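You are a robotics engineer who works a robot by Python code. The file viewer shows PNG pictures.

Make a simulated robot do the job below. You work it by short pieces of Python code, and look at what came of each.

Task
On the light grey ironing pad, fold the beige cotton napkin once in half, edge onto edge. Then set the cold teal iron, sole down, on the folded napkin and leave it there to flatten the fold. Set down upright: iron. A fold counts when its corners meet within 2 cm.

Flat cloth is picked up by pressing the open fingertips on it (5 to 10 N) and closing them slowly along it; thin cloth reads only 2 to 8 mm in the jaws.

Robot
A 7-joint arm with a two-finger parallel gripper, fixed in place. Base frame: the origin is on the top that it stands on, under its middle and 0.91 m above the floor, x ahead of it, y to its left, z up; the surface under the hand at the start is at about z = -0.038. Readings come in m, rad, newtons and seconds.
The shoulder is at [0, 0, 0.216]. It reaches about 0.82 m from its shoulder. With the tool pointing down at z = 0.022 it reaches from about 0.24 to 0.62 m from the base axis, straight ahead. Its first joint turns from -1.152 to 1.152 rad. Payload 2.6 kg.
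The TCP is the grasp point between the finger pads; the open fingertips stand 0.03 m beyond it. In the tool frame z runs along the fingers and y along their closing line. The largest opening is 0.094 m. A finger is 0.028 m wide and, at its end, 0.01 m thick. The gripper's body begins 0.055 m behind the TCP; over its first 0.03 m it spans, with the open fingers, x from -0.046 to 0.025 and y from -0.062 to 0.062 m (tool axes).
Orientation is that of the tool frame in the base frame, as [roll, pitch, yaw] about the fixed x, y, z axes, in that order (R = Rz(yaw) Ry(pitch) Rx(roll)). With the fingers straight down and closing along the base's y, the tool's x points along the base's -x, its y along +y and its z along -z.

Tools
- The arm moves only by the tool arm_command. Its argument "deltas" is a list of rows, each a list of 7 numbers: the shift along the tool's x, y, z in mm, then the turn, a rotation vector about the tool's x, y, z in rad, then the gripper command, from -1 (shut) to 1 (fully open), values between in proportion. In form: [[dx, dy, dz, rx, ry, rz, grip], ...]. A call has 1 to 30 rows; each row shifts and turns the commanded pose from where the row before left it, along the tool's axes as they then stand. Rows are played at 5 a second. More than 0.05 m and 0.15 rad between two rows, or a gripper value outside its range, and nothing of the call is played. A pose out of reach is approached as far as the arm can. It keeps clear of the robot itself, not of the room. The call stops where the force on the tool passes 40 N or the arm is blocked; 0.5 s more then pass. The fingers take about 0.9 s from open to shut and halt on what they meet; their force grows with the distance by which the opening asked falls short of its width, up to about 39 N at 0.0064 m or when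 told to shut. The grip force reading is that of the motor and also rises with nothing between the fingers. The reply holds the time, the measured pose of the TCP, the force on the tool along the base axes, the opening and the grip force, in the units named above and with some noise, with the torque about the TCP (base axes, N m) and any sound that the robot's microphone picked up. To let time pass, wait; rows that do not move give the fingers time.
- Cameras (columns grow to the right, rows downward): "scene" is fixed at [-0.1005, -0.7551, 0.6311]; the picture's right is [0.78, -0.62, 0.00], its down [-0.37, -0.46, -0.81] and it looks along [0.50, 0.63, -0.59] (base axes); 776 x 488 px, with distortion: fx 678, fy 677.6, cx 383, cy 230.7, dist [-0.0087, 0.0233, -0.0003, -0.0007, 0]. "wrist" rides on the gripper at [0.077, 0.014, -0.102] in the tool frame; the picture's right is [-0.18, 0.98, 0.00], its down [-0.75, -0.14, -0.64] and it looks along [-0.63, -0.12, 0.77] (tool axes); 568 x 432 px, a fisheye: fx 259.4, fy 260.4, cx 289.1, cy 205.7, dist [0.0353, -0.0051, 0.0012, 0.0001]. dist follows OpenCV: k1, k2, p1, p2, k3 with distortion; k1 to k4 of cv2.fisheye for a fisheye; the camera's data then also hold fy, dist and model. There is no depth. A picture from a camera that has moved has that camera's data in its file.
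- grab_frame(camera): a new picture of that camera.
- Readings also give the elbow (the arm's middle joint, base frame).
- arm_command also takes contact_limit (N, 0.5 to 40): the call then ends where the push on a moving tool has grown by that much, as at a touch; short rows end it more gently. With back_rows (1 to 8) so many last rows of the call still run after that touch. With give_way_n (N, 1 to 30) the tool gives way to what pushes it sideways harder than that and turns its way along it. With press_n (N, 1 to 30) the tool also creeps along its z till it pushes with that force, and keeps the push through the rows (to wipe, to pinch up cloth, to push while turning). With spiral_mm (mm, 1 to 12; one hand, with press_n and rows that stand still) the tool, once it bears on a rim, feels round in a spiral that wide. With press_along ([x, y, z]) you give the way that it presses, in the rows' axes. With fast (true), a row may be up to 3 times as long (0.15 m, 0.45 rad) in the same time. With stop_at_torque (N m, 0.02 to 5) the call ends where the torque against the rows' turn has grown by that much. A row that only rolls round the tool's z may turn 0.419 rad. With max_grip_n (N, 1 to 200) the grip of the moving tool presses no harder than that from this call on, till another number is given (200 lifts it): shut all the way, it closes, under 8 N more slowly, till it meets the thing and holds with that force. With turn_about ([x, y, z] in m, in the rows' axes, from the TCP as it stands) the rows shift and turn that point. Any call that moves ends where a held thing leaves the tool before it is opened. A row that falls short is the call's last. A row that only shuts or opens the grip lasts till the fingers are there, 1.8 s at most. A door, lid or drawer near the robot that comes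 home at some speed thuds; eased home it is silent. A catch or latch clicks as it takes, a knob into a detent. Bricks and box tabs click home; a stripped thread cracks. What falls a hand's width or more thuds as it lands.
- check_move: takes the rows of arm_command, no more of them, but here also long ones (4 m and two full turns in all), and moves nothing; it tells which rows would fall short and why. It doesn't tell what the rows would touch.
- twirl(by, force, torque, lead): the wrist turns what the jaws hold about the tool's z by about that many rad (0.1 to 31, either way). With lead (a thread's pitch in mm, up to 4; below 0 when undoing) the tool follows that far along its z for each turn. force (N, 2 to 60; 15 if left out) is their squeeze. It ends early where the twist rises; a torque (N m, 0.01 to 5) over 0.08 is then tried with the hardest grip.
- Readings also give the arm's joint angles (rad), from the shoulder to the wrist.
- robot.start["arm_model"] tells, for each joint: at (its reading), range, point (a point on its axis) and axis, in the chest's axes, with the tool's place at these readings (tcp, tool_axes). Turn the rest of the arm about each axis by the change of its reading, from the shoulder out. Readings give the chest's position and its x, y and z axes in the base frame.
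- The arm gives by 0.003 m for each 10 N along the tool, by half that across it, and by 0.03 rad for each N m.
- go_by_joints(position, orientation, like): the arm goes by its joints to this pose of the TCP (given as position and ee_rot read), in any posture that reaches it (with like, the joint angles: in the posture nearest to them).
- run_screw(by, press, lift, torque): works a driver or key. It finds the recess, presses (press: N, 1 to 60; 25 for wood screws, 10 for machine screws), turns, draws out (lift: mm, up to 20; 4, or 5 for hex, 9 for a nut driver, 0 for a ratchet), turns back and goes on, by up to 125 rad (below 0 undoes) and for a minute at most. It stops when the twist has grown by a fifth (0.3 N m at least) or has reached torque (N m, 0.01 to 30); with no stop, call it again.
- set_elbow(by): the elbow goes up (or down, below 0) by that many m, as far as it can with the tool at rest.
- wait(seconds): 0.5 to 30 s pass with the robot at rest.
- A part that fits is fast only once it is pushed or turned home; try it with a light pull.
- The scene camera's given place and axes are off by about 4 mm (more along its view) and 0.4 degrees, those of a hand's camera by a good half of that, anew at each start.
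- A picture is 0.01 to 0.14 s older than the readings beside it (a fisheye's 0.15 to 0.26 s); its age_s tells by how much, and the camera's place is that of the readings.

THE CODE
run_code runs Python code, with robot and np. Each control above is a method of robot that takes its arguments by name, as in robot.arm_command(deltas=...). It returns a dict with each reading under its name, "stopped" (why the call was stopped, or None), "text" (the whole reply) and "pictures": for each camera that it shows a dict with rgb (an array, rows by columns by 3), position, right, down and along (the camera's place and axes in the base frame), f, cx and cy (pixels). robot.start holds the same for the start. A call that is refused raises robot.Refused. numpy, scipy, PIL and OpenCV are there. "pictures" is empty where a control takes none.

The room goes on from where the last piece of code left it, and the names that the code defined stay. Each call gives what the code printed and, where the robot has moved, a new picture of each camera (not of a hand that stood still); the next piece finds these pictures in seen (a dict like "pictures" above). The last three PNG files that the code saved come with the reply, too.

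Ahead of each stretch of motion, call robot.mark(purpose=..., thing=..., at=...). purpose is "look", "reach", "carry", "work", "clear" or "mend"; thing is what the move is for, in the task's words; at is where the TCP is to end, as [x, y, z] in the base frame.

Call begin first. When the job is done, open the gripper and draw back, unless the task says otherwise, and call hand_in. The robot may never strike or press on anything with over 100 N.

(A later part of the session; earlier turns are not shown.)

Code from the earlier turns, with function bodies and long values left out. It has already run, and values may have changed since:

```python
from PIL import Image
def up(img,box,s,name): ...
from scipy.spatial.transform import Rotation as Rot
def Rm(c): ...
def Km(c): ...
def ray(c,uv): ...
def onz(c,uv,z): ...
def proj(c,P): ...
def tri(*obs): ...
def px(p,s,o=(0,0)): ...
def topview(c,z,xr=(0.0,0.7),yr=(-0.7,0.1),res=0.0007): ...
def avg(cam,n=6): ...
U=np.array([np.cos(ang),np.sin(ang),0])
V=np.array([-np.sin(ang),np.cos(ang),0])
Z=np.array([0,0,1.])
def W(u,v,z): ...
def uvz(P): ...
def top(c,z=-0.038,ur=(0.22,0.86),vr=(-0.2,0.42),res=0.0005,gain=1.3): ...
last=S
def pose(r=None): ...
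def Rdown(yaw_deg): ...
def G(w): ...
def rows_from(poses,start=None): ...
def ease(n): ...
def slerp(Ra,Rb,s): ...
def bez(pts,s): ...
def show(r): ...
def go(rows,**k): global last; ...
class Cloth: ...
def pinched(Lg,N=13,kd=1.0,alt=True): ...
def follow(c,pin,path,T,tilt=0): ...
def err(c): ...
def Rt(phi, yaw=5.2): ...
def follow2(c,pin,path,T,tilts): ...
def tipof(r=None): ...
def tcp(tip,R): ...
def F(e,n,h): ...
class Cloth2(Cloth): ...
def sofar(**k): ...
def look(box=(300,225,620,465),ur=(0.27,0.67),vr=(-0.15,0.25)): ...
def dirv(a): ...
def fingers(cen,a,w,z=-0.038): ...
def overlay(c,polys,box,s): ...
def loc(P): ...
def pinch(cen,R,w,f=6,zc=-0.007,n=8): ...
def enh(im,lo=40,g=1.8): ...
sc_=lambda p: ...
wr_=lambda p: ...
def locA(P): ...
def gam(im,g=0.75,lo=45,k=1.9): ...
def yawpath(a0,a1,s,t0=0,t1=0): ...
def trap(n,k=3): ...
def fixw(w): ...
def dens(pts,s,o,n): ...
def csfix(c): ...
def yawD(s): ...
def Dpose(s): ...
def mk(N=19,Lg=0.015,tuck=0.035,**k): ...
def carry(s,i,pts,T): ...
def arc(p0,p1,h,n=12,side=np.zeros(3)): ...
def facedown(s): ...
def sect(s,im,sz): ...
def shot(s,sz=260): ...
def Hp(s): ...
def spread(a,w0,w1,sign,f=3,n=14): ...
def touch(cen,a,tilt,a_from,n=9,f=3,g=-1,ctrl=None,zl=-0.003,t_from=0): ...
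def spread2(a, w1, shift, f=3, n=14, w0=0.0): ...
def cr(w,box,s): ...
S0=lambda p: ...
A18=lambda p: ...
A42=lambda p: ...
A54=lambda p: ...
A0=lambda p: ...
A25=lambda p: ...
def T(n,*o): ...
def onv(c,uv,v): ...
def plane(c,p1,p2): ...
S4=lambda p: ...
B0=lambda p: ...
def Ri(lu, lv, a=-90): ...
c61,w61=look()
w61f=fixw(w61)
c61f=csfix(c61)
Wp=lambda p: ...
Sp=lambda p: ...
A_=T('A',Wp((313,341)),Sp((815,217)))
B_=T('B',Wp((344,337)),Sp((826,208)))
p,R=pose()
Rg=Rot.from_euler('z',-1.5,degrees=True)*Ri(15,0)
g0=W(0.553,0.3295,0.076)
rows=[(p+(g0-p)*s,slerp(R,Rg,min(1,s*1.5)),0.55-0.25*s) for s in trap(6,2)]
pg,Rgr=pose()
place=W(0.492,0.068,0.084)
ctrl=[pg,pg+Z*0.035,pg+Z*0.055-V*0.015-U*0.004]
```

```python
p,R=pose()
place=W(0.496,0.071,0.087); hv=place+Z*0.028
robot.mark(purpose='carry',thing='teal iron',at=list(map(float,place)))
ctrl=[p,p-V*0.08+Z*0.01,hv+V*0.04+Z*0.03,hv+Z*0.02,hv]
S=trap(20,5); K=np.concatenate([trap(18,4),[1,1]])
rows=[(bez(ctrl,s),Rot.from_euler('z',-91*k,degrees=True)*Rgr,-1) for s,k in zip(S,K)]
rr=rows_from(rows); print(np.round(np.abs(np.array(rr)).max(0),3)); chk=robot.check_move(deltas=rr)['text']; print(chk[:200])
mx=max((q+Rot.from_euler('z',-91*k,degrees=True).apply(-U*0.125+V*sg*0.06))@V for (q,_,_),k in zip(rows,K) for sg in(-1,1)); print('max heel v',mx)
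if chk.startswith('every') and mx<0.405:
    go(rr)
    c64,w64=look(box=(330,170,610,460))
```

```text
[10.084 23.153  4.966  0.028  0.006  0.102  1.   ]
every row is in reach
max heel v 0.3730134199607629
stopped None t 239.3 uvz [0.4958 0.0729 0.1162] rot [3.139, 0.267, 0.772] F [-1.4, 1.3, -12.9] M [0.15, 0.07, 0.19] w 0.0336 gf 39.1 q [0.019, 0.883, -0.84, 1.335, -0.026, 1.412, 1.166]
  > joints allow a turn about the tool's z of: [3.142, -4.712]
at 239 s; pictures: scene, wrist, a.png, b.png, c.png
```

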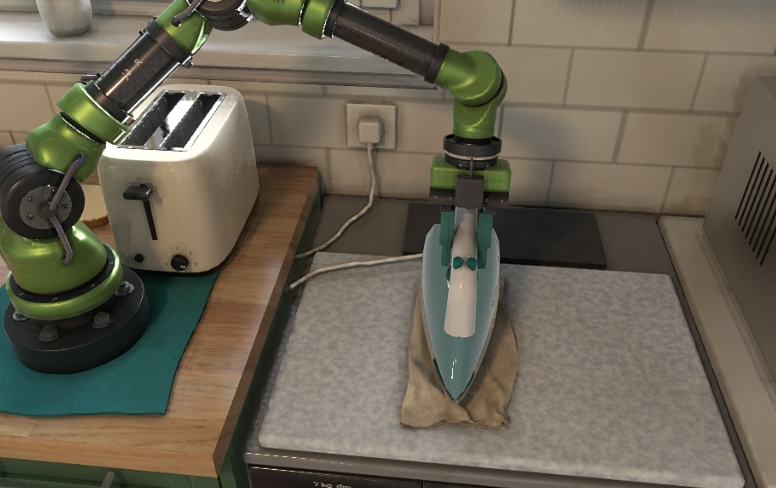

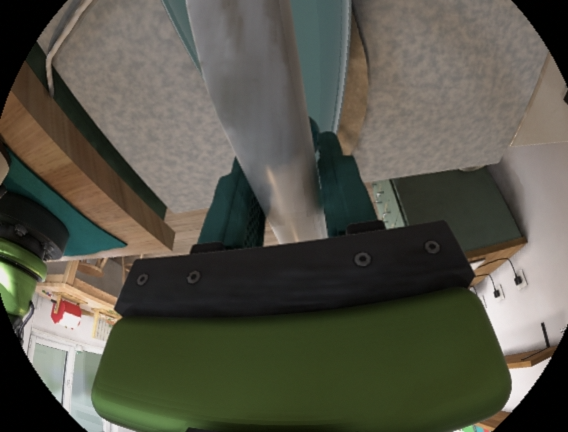

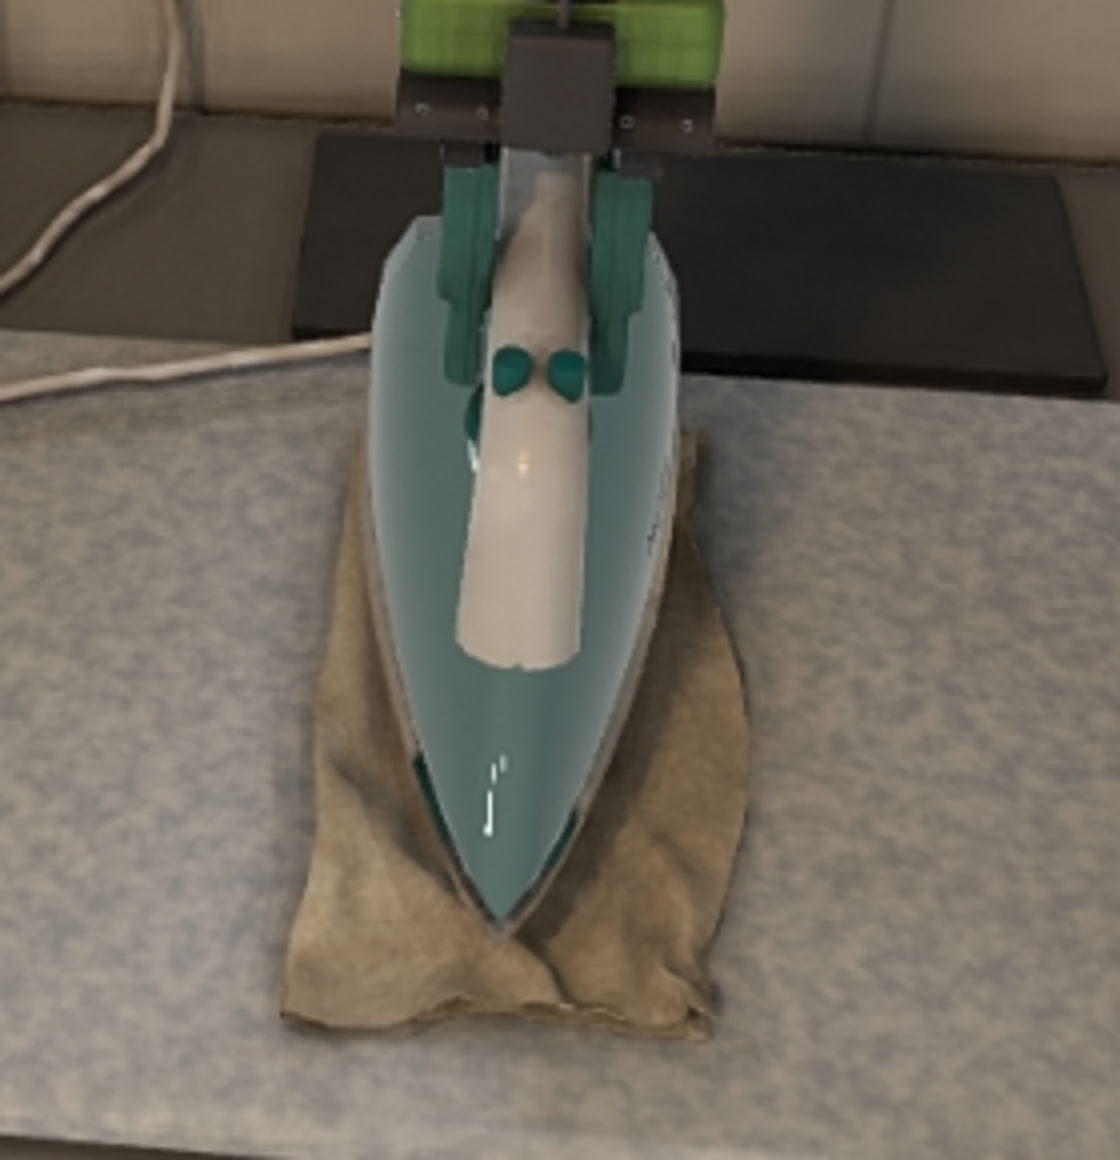

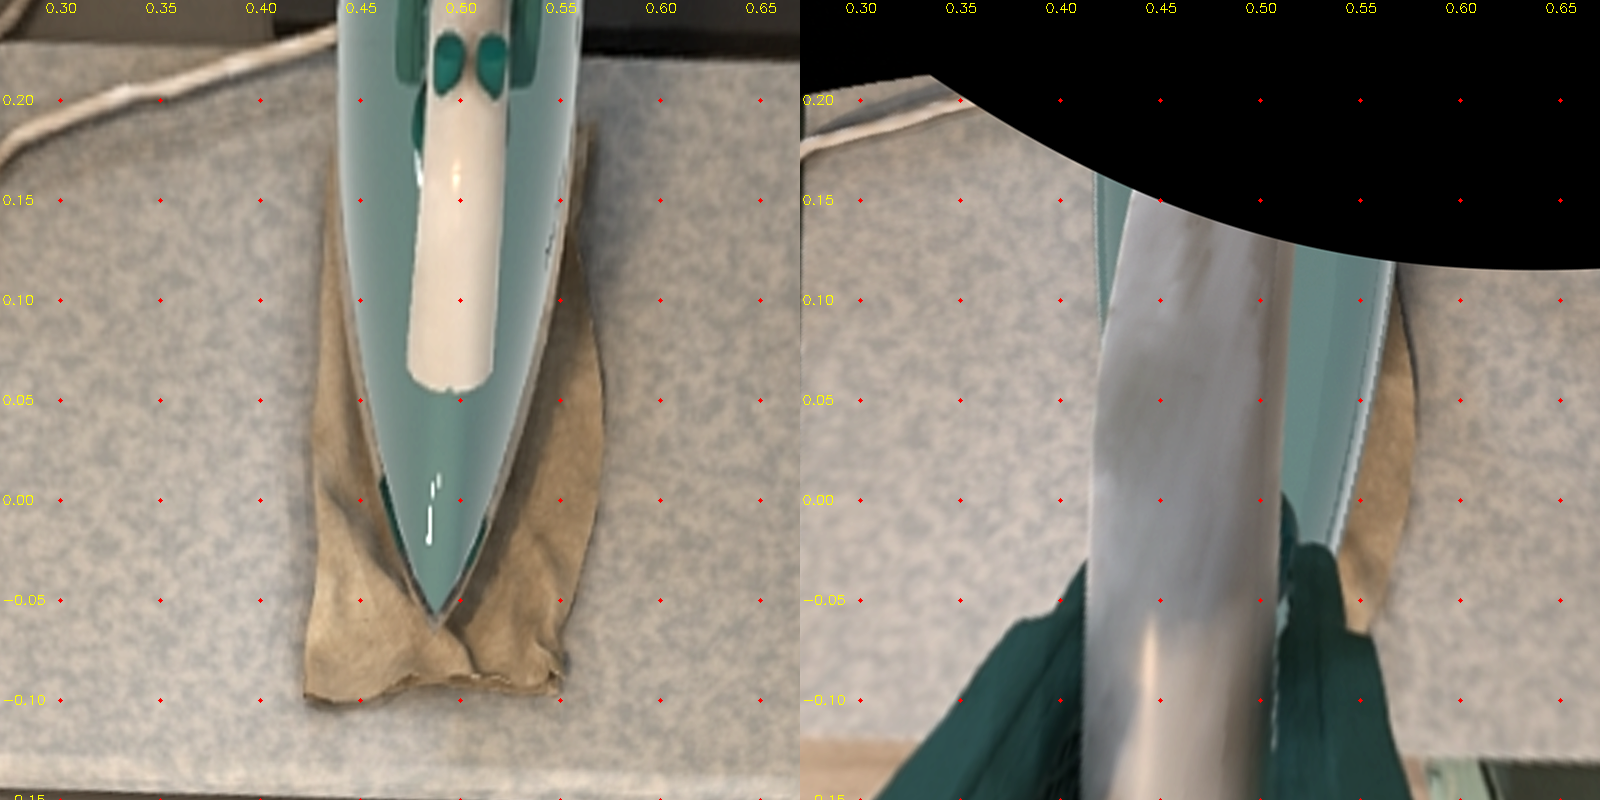

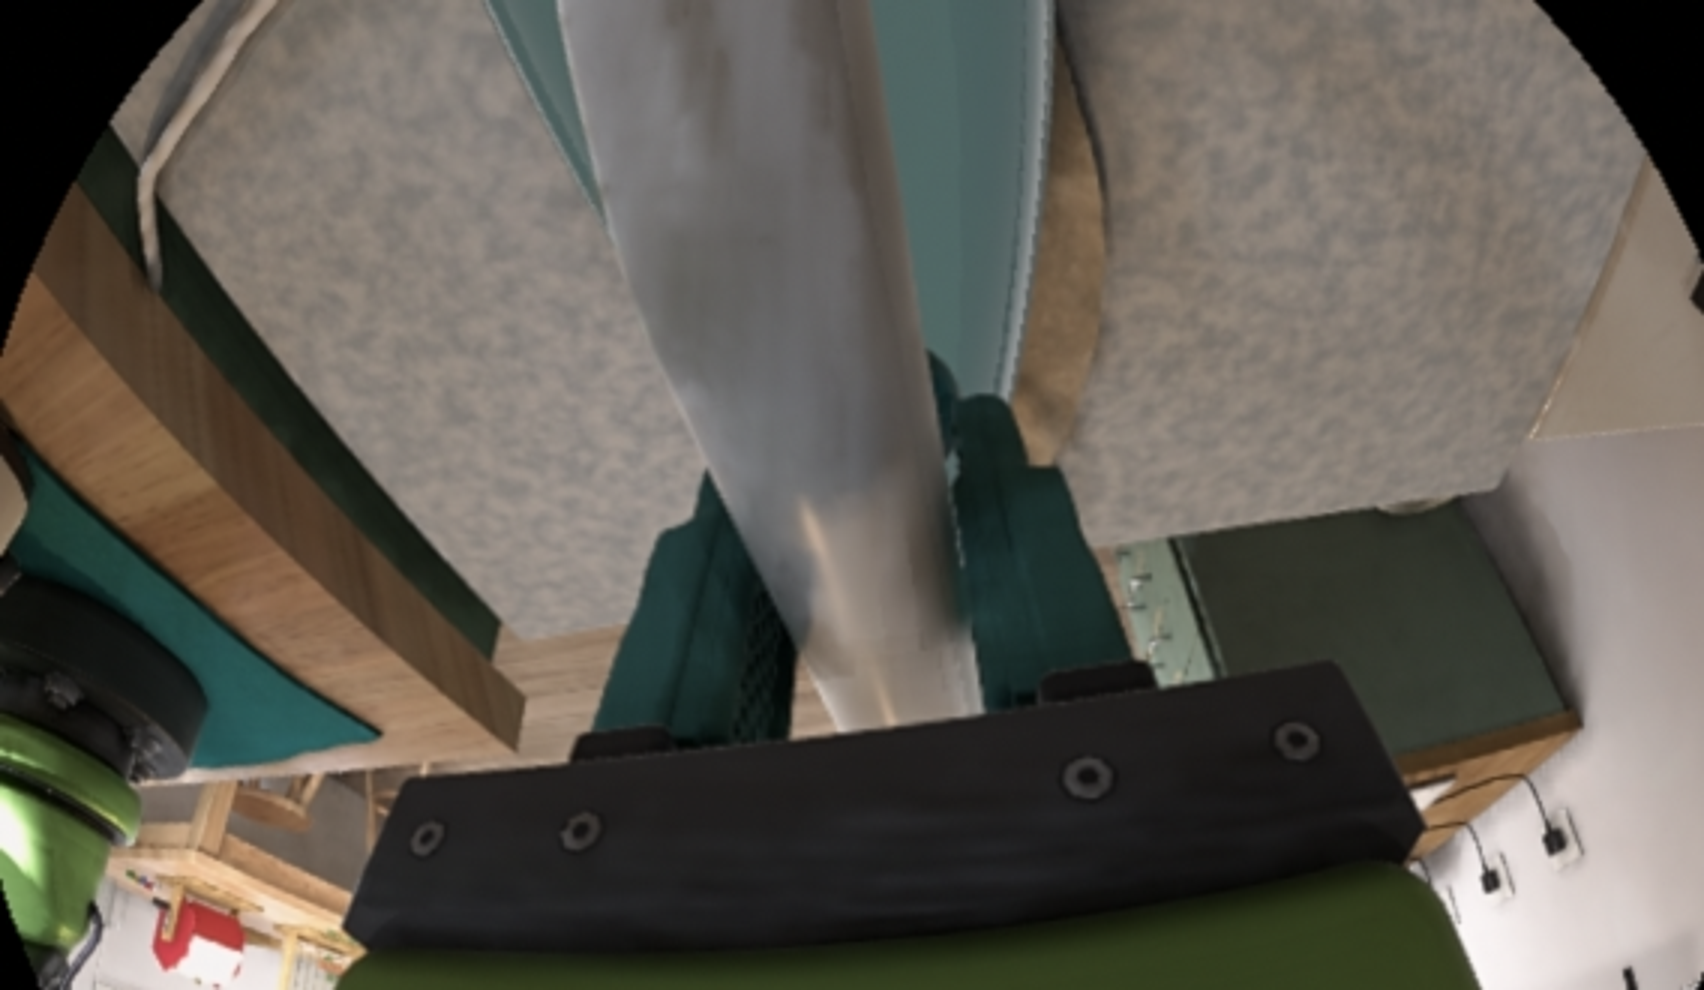

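```python
p,R=pose()
Rp=Rot.from_euler('z',-91,degrees=True)*Rgr
place=W(0.493,0.072,0.087)
robot.mark(purpose='carry',thing='teal iron',at=list(map(float,place)))
zs=[0.111,0.106,0.101,0.097,0.094,0.092,0.090,0.088,0.086,0.084,0.082,0.080,0.078]
rows=[]
for i,z in enumerate(zs):
    k=min(1,(i+1)/2); q=p+(place-p)*k; q[2]=z; rows.append((q,Rp,-1))
go(rows_from(rows),contact_limit=9)
c65,w65=look(box=(330,170,610,460))
```

```text
stopped stopped in row 12: the force on the tool changed by as much as was asked; the commanded pose now lies on the row's line, as far along as the tool got t 242.1 uvz [0.4933 0.0723 0.0885] rot [-3.137, 0.262, 0.769] F [-0.1, 2.2, -10.8] M [0.08, -0.02, 0.16] w 0.0336 gf 39.2 q [0.026, 0.918, -0.819, 1.367, 0.024, 1.342, 1.19]
  > joints allow a turn about the tool's z of: [3.142, -4.712]
  > stopped in row 12: the force on the tool changed by as much as was asked; the commanded pose now lies on the row's line, as far along as the tool got
at 242 s; pictures: scene, wrist, a.png, b.png, c.png
```

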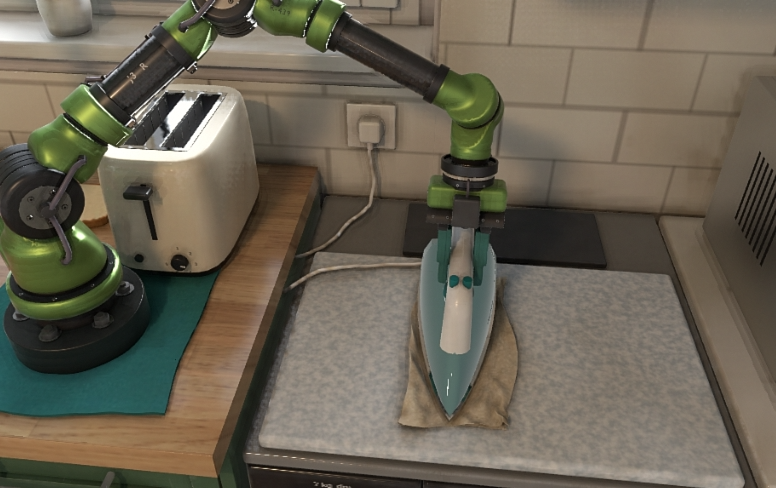

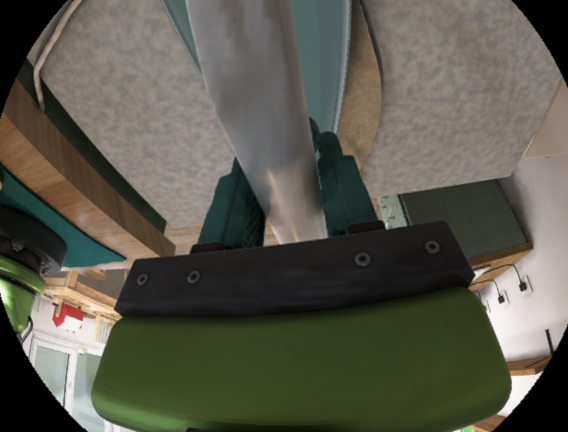

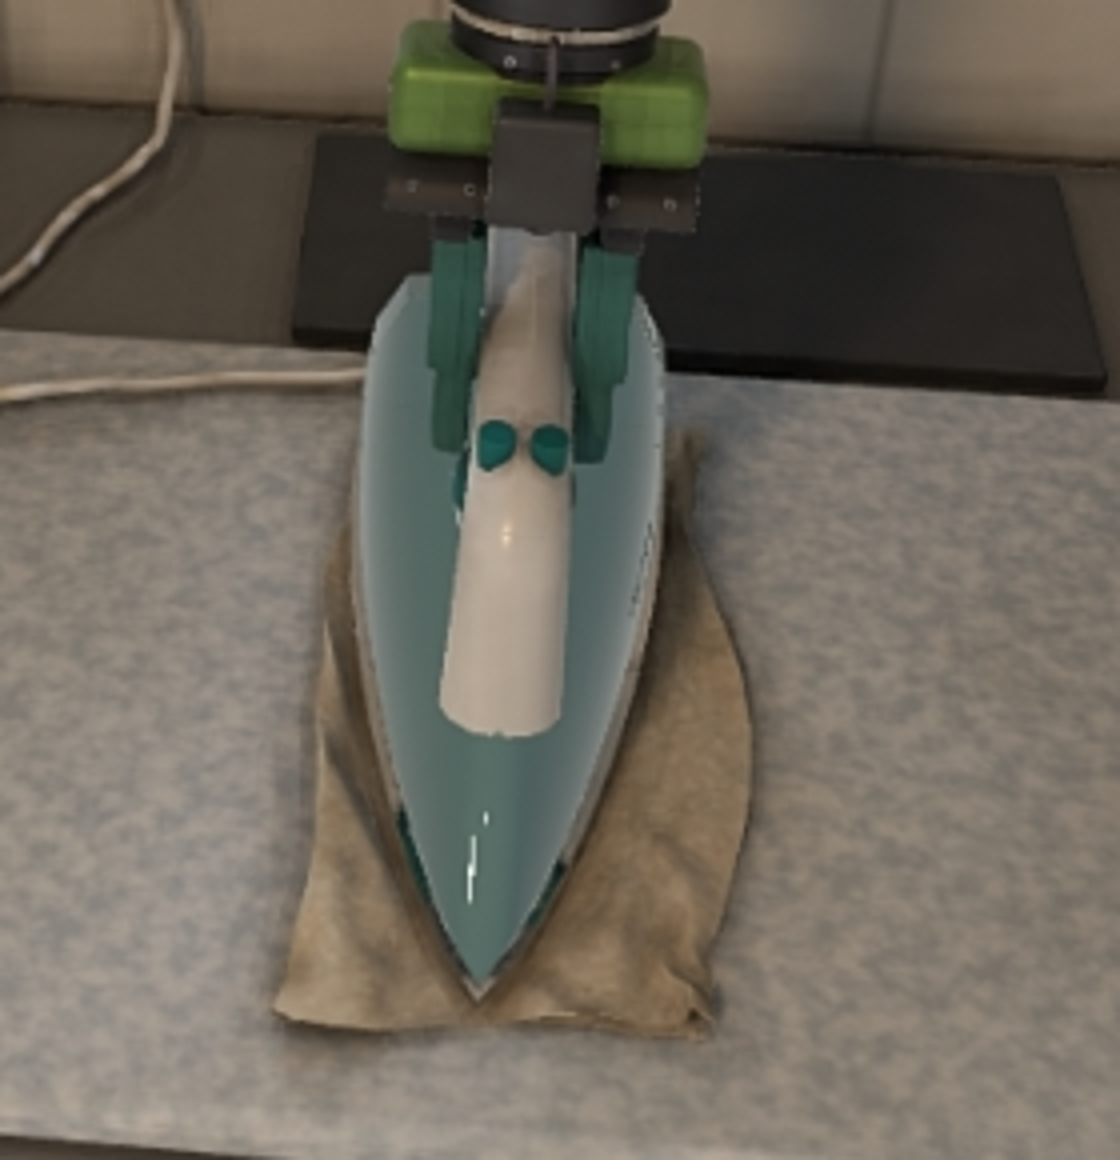

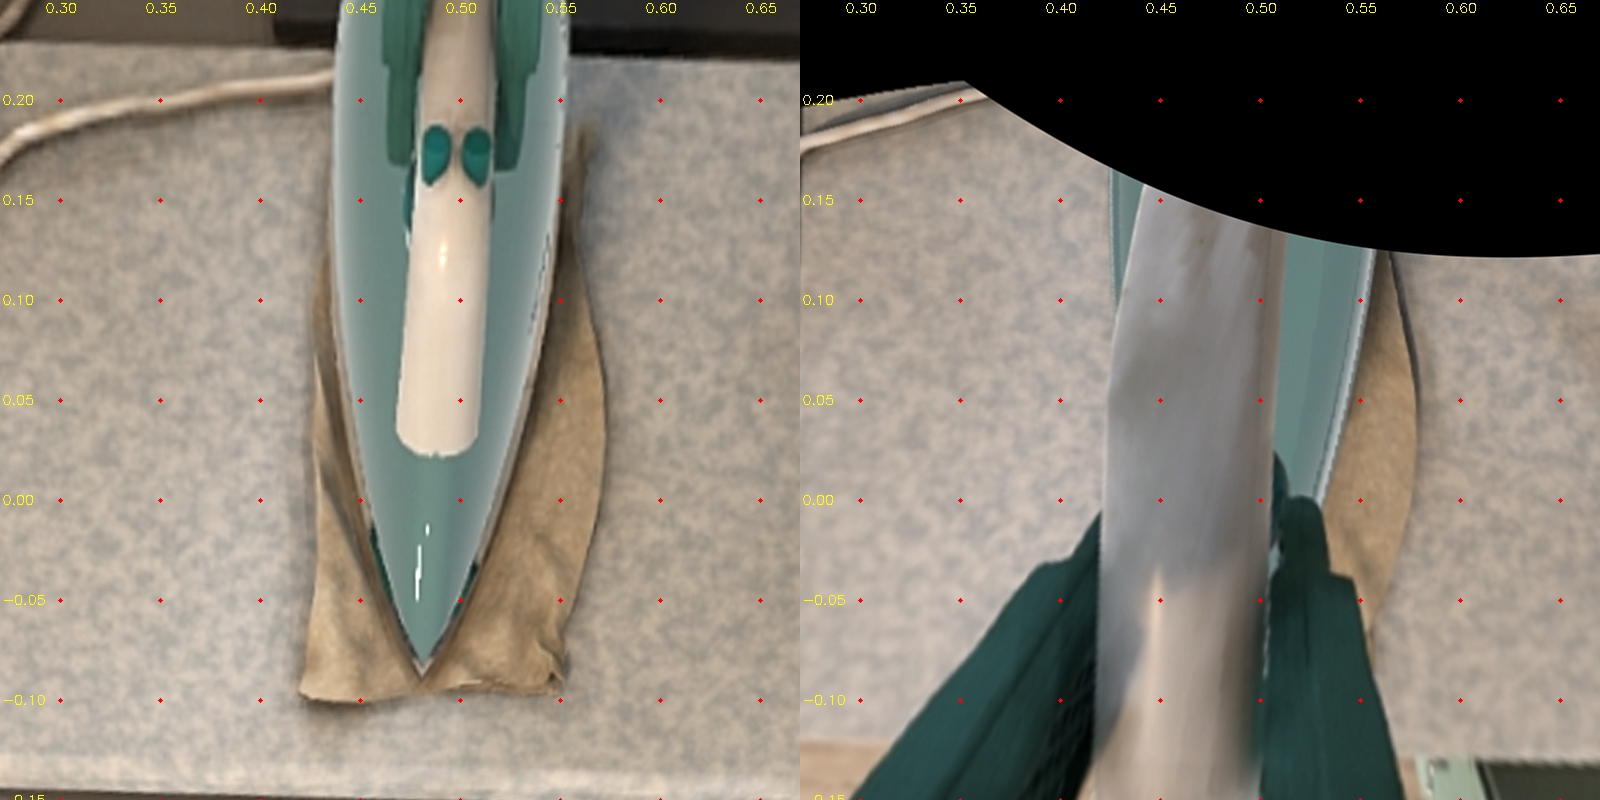

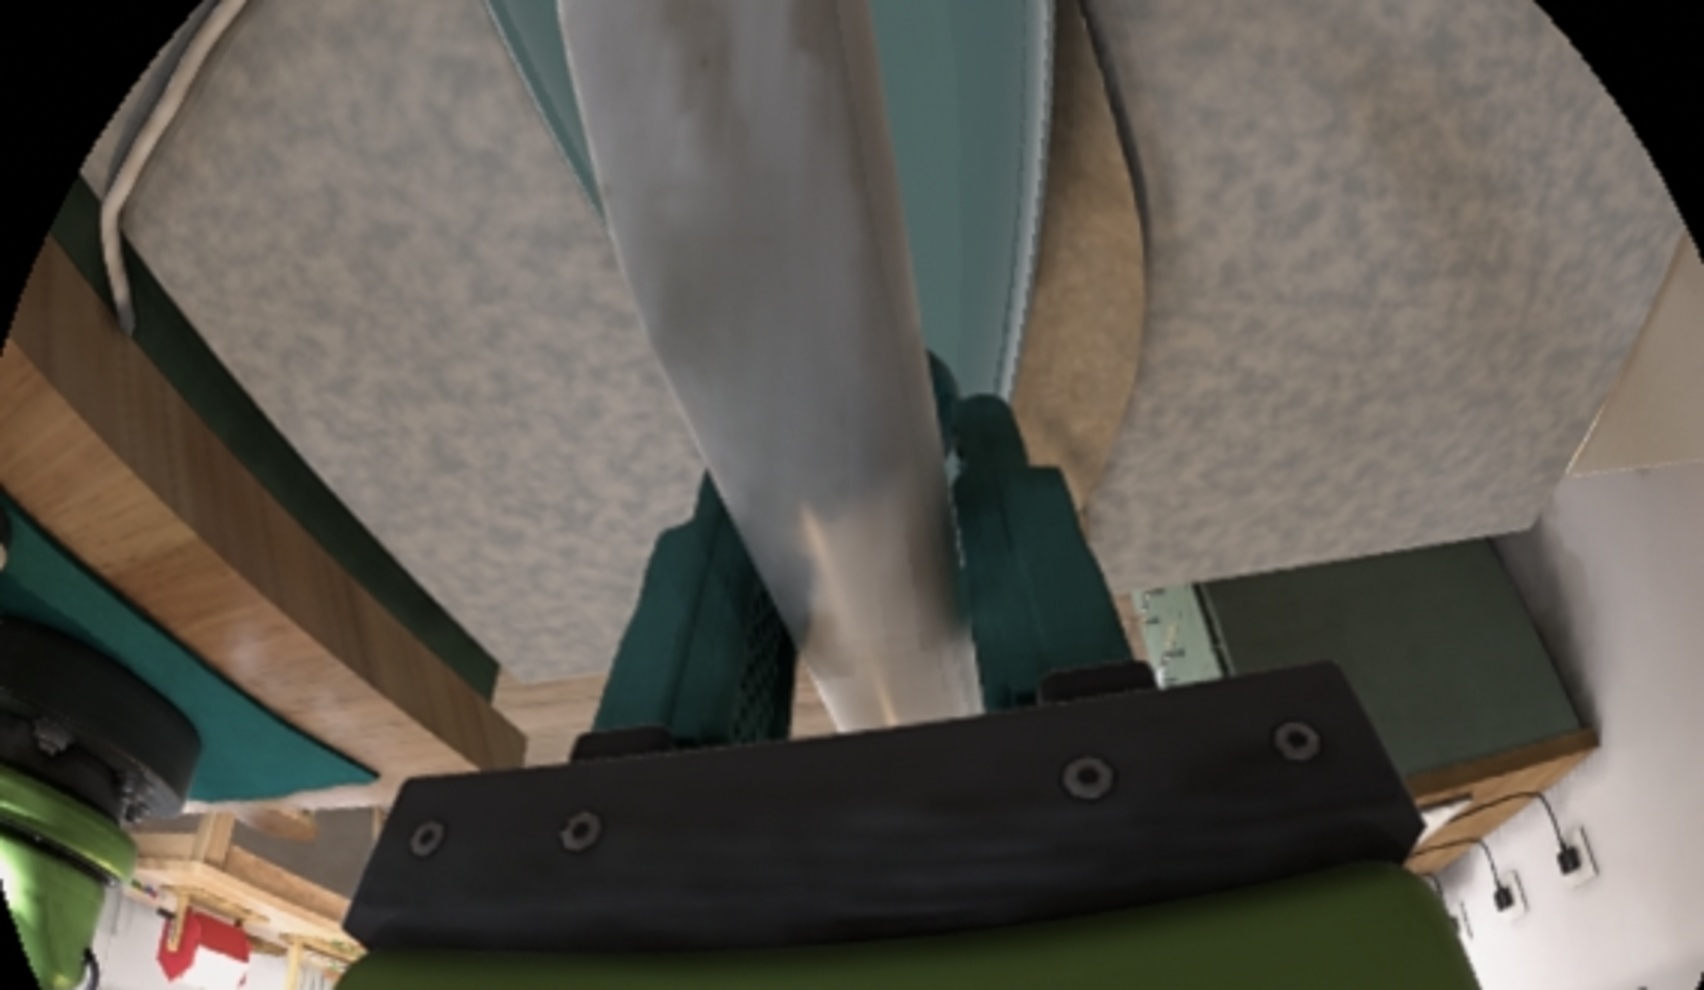

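```python
p,R=pose()
robot.mark(purpose='carry',thing='teal iron',at=list(map(float,p-Z*0.002)))
go(rows_from([(p-Z*d,R,-1) for d in (0.0015,0.0028,0.0037,0.0037,0.0037)]))
```

```text
stopped None t 243.2 uvz [0.494  0.0722 0.0881] rot [3.141, 0.262, 0.766] F [-2.0, 1.6, -2.2] M [0.03, -0.01, 0.2] w 0.0336 gf 39.0 q [0.024, 0.92, -0.819, 1.368, 0.026, 1.337, 1.194]
  > mean force: [-1.72, 1.53, -2.87]
  > joints allow a turn about the tool's z of: [3.142, -4.712]
at 243 s; pictures: scene, wrist
```

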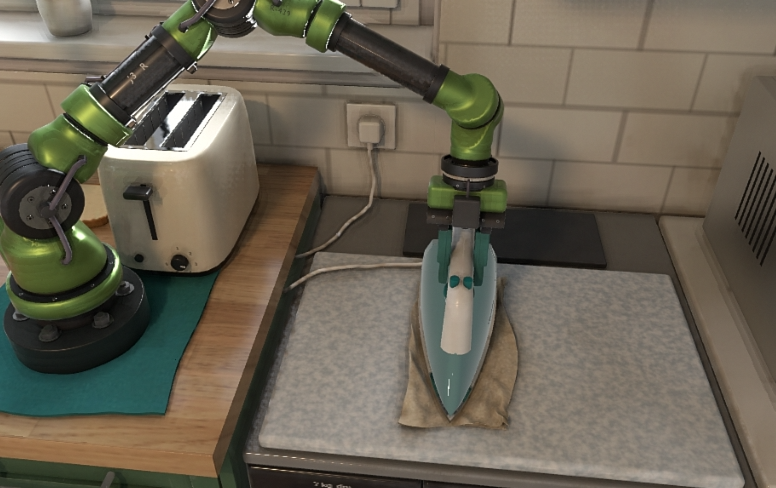

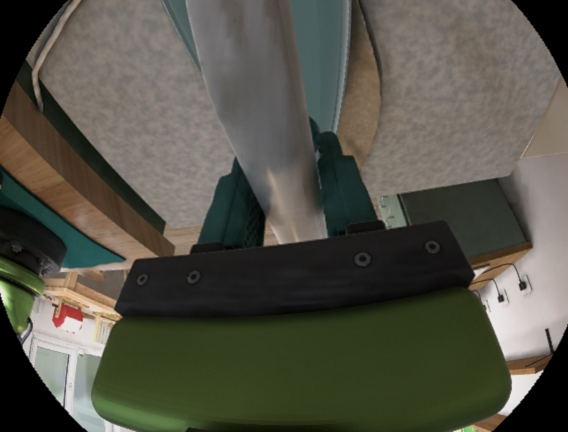

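```python
p,R=pose()
robot.mark(purpose='clear',thing='teal iron',at=list(map(float,p)))
go([[0,0,0,0,0,0,0.5]])
c66,w66=look(box=(330,170,610,460))
```

```text
stopped None t 245.1 uvz [0.494  0.0721 0.0891] rot [-3.138, 0.262, 0.768] F [0.0, 0.2, 0.3] M [-0.03, 0.02, 0.0] w 0.0709 gf 0.0 q [0.028, 0.918, -0.819, 1.365, 0.023, 1.342, 1.19]
  > mean force: [-0.31, 0.52, -2.6]
  > joints allow a turn about the tool's z of: [3.142, -4.712]
at 245 s; pictures: scene, wrist, a.png, b.png, c.png
```

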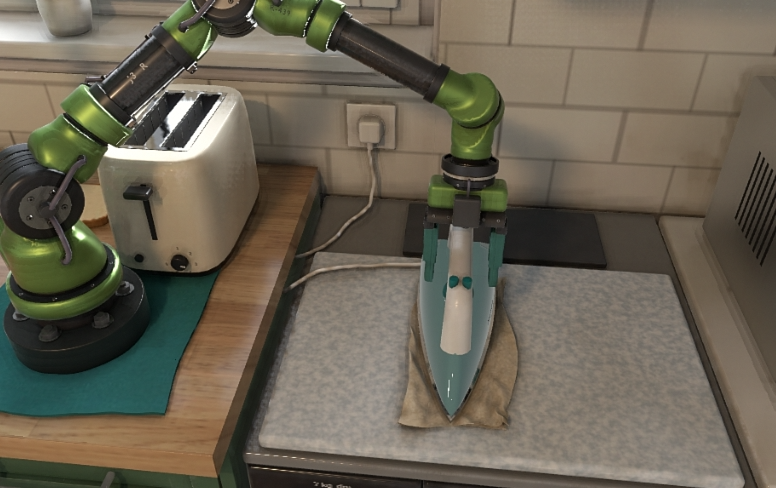

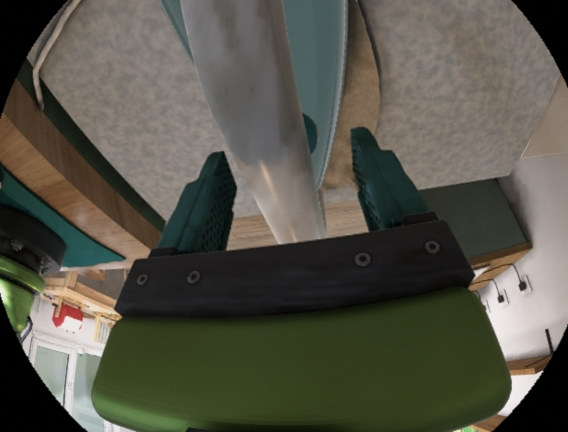

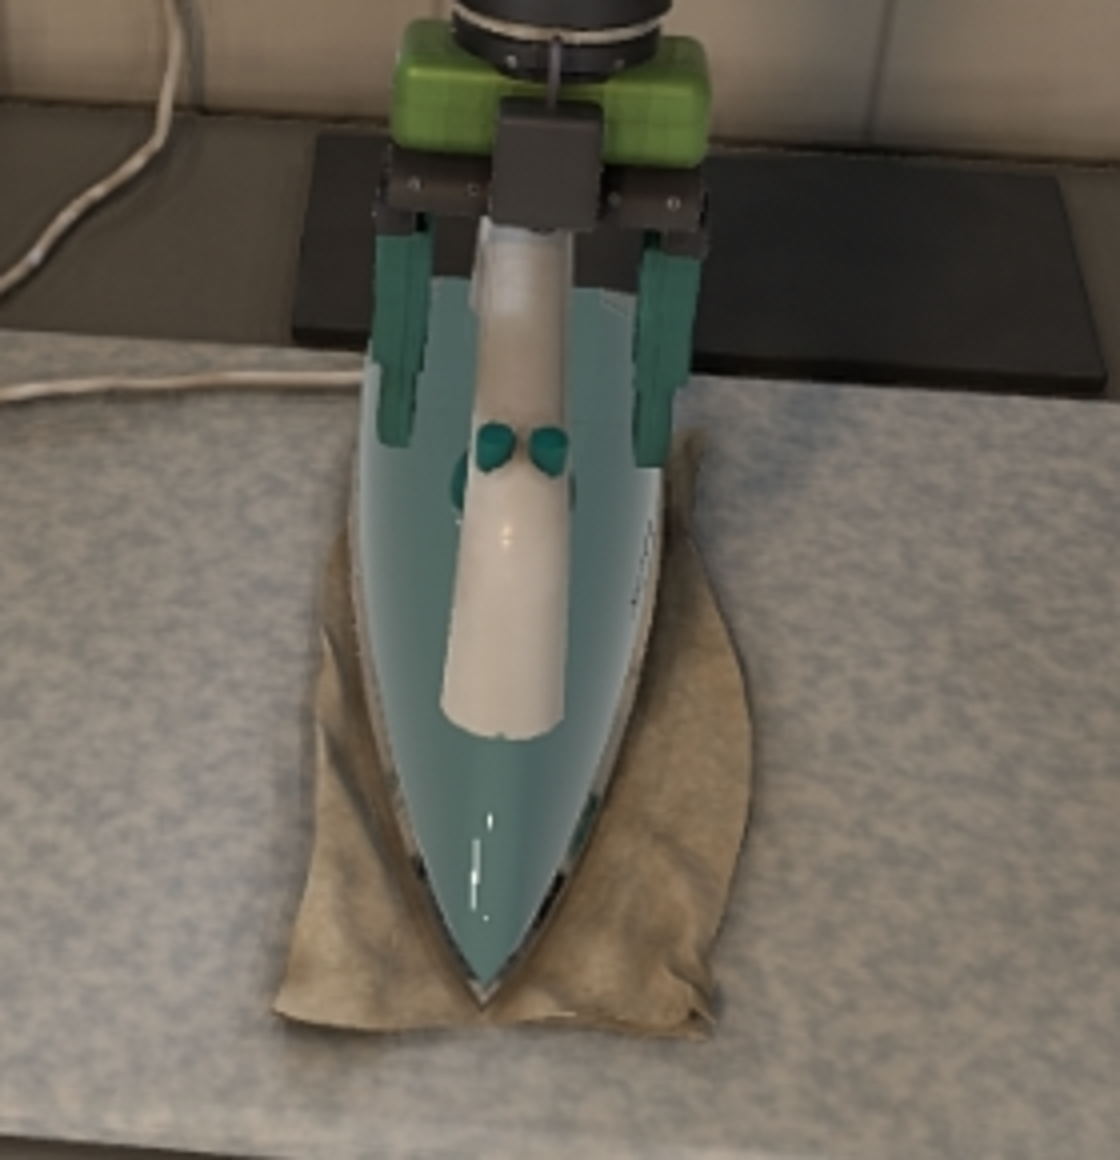

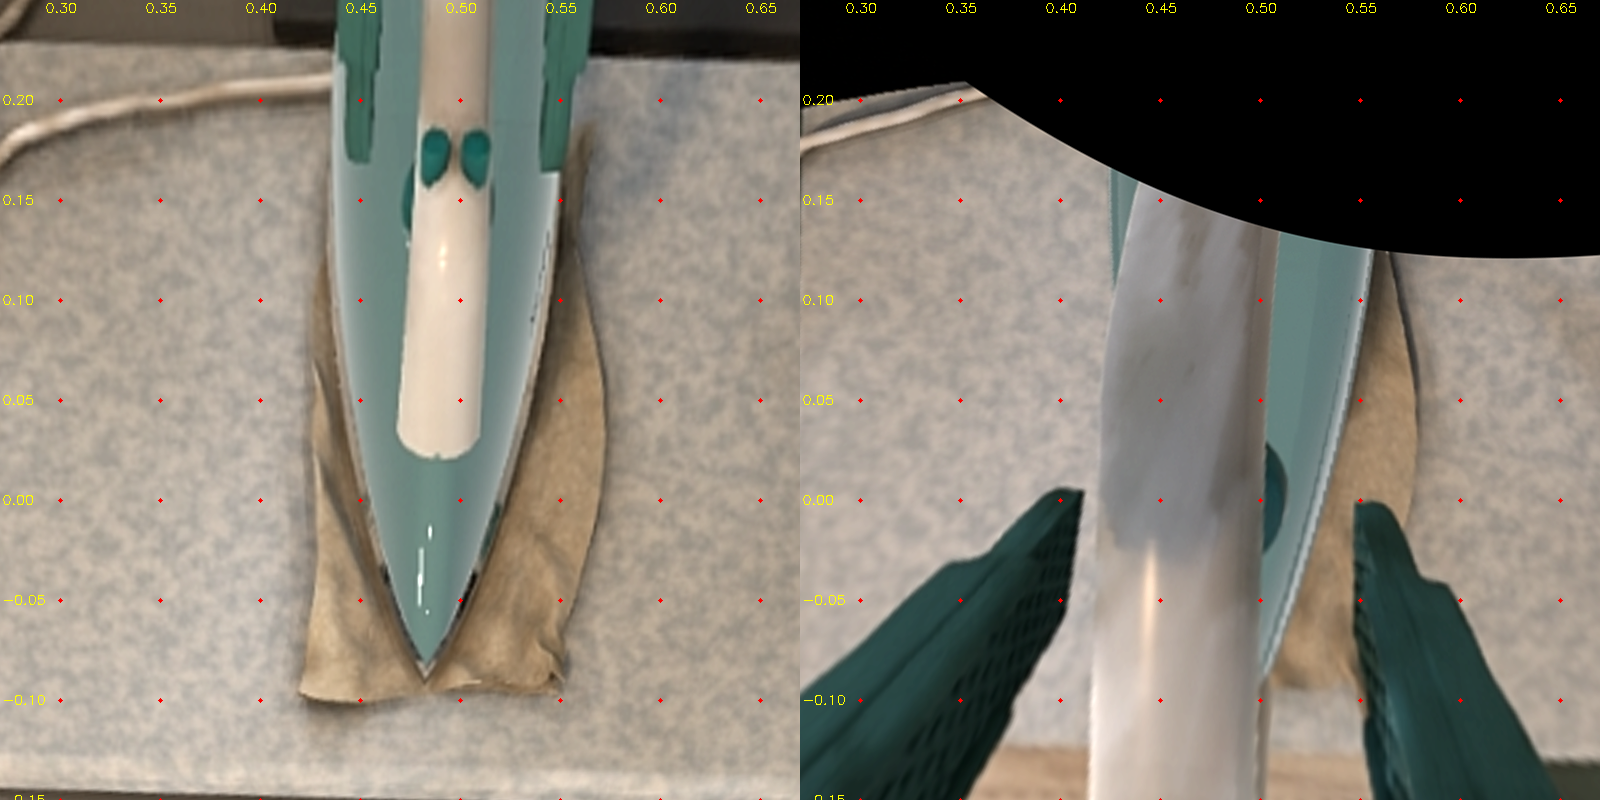

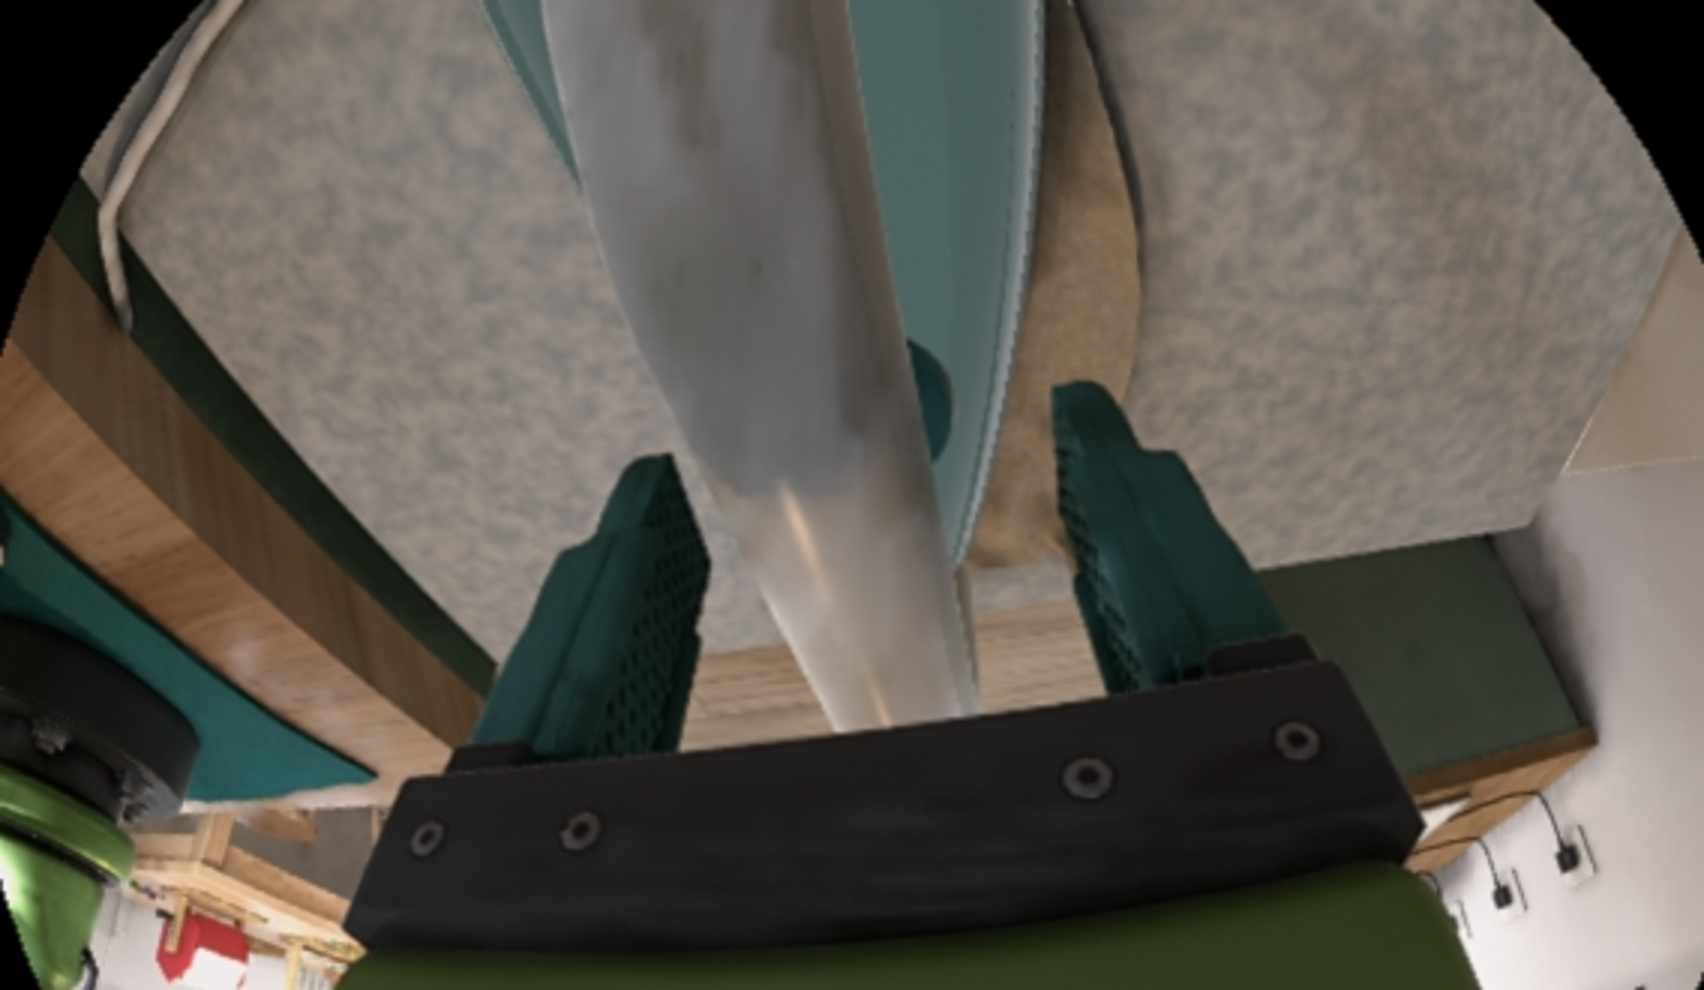

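```python
p,R=pose()
end=W(0.535,0.145,0.21); Re=Rt(0,-182.5)
robot.mark(purpose='clear',thing='teal iron',at=list(map(float,end)))
zt=R.apply([0,0,1])
ctrl=[p,p-zt*0.07,p-zt*0.11,end]
rows=[(bez(ctrl,s),slerp(R,Re,max(0,(s-0.3)/0.7)),0.5 if s<0.3 else 1) for s in trap(10,3)]
rr=rows_from(rows); chk=robot.check_move(deltas=rr)['text']; print(chk[:200]); print(np.round([uvz(r[0]) for r in rows],3))
if chk.startswith('every'):
    go(rr); c67,w67=look(box=(330,210,610,450)); w67f=fixw(w67)
```

```text
every row is in reach
[[0.494 0.074 0.097]
 [0.494 0.079 0.113]
 [0.495 0.085 0.134]
 [0.497 0.091 0.153]
 [0.5   0.099 0.169]
 [0.505 0.107 0.183]
 [0.512 0.117 0.194]
 [0.522 0.13  0.203]
 [0.53  0.14  0.208]
 [0.535 0.145 0.21 ]]
stopped None t 247.5 uvz [0.5354 0.1434 0.2046] rot [-3.141, -0.002, 0.775] F [-0.1, 0.5, -0.5] M [0.0, 0.03, 0.0] w 0.0937 gf 0.0 q [0.187, 0.894, -0.733, 0.873, -0.037, 1.852, 1.054]
  > joints allow a turn about the tool's z of: [2.793, -4.363]
at 247 s; pictures: scene, wrist, a.png, b.png, c.png
```

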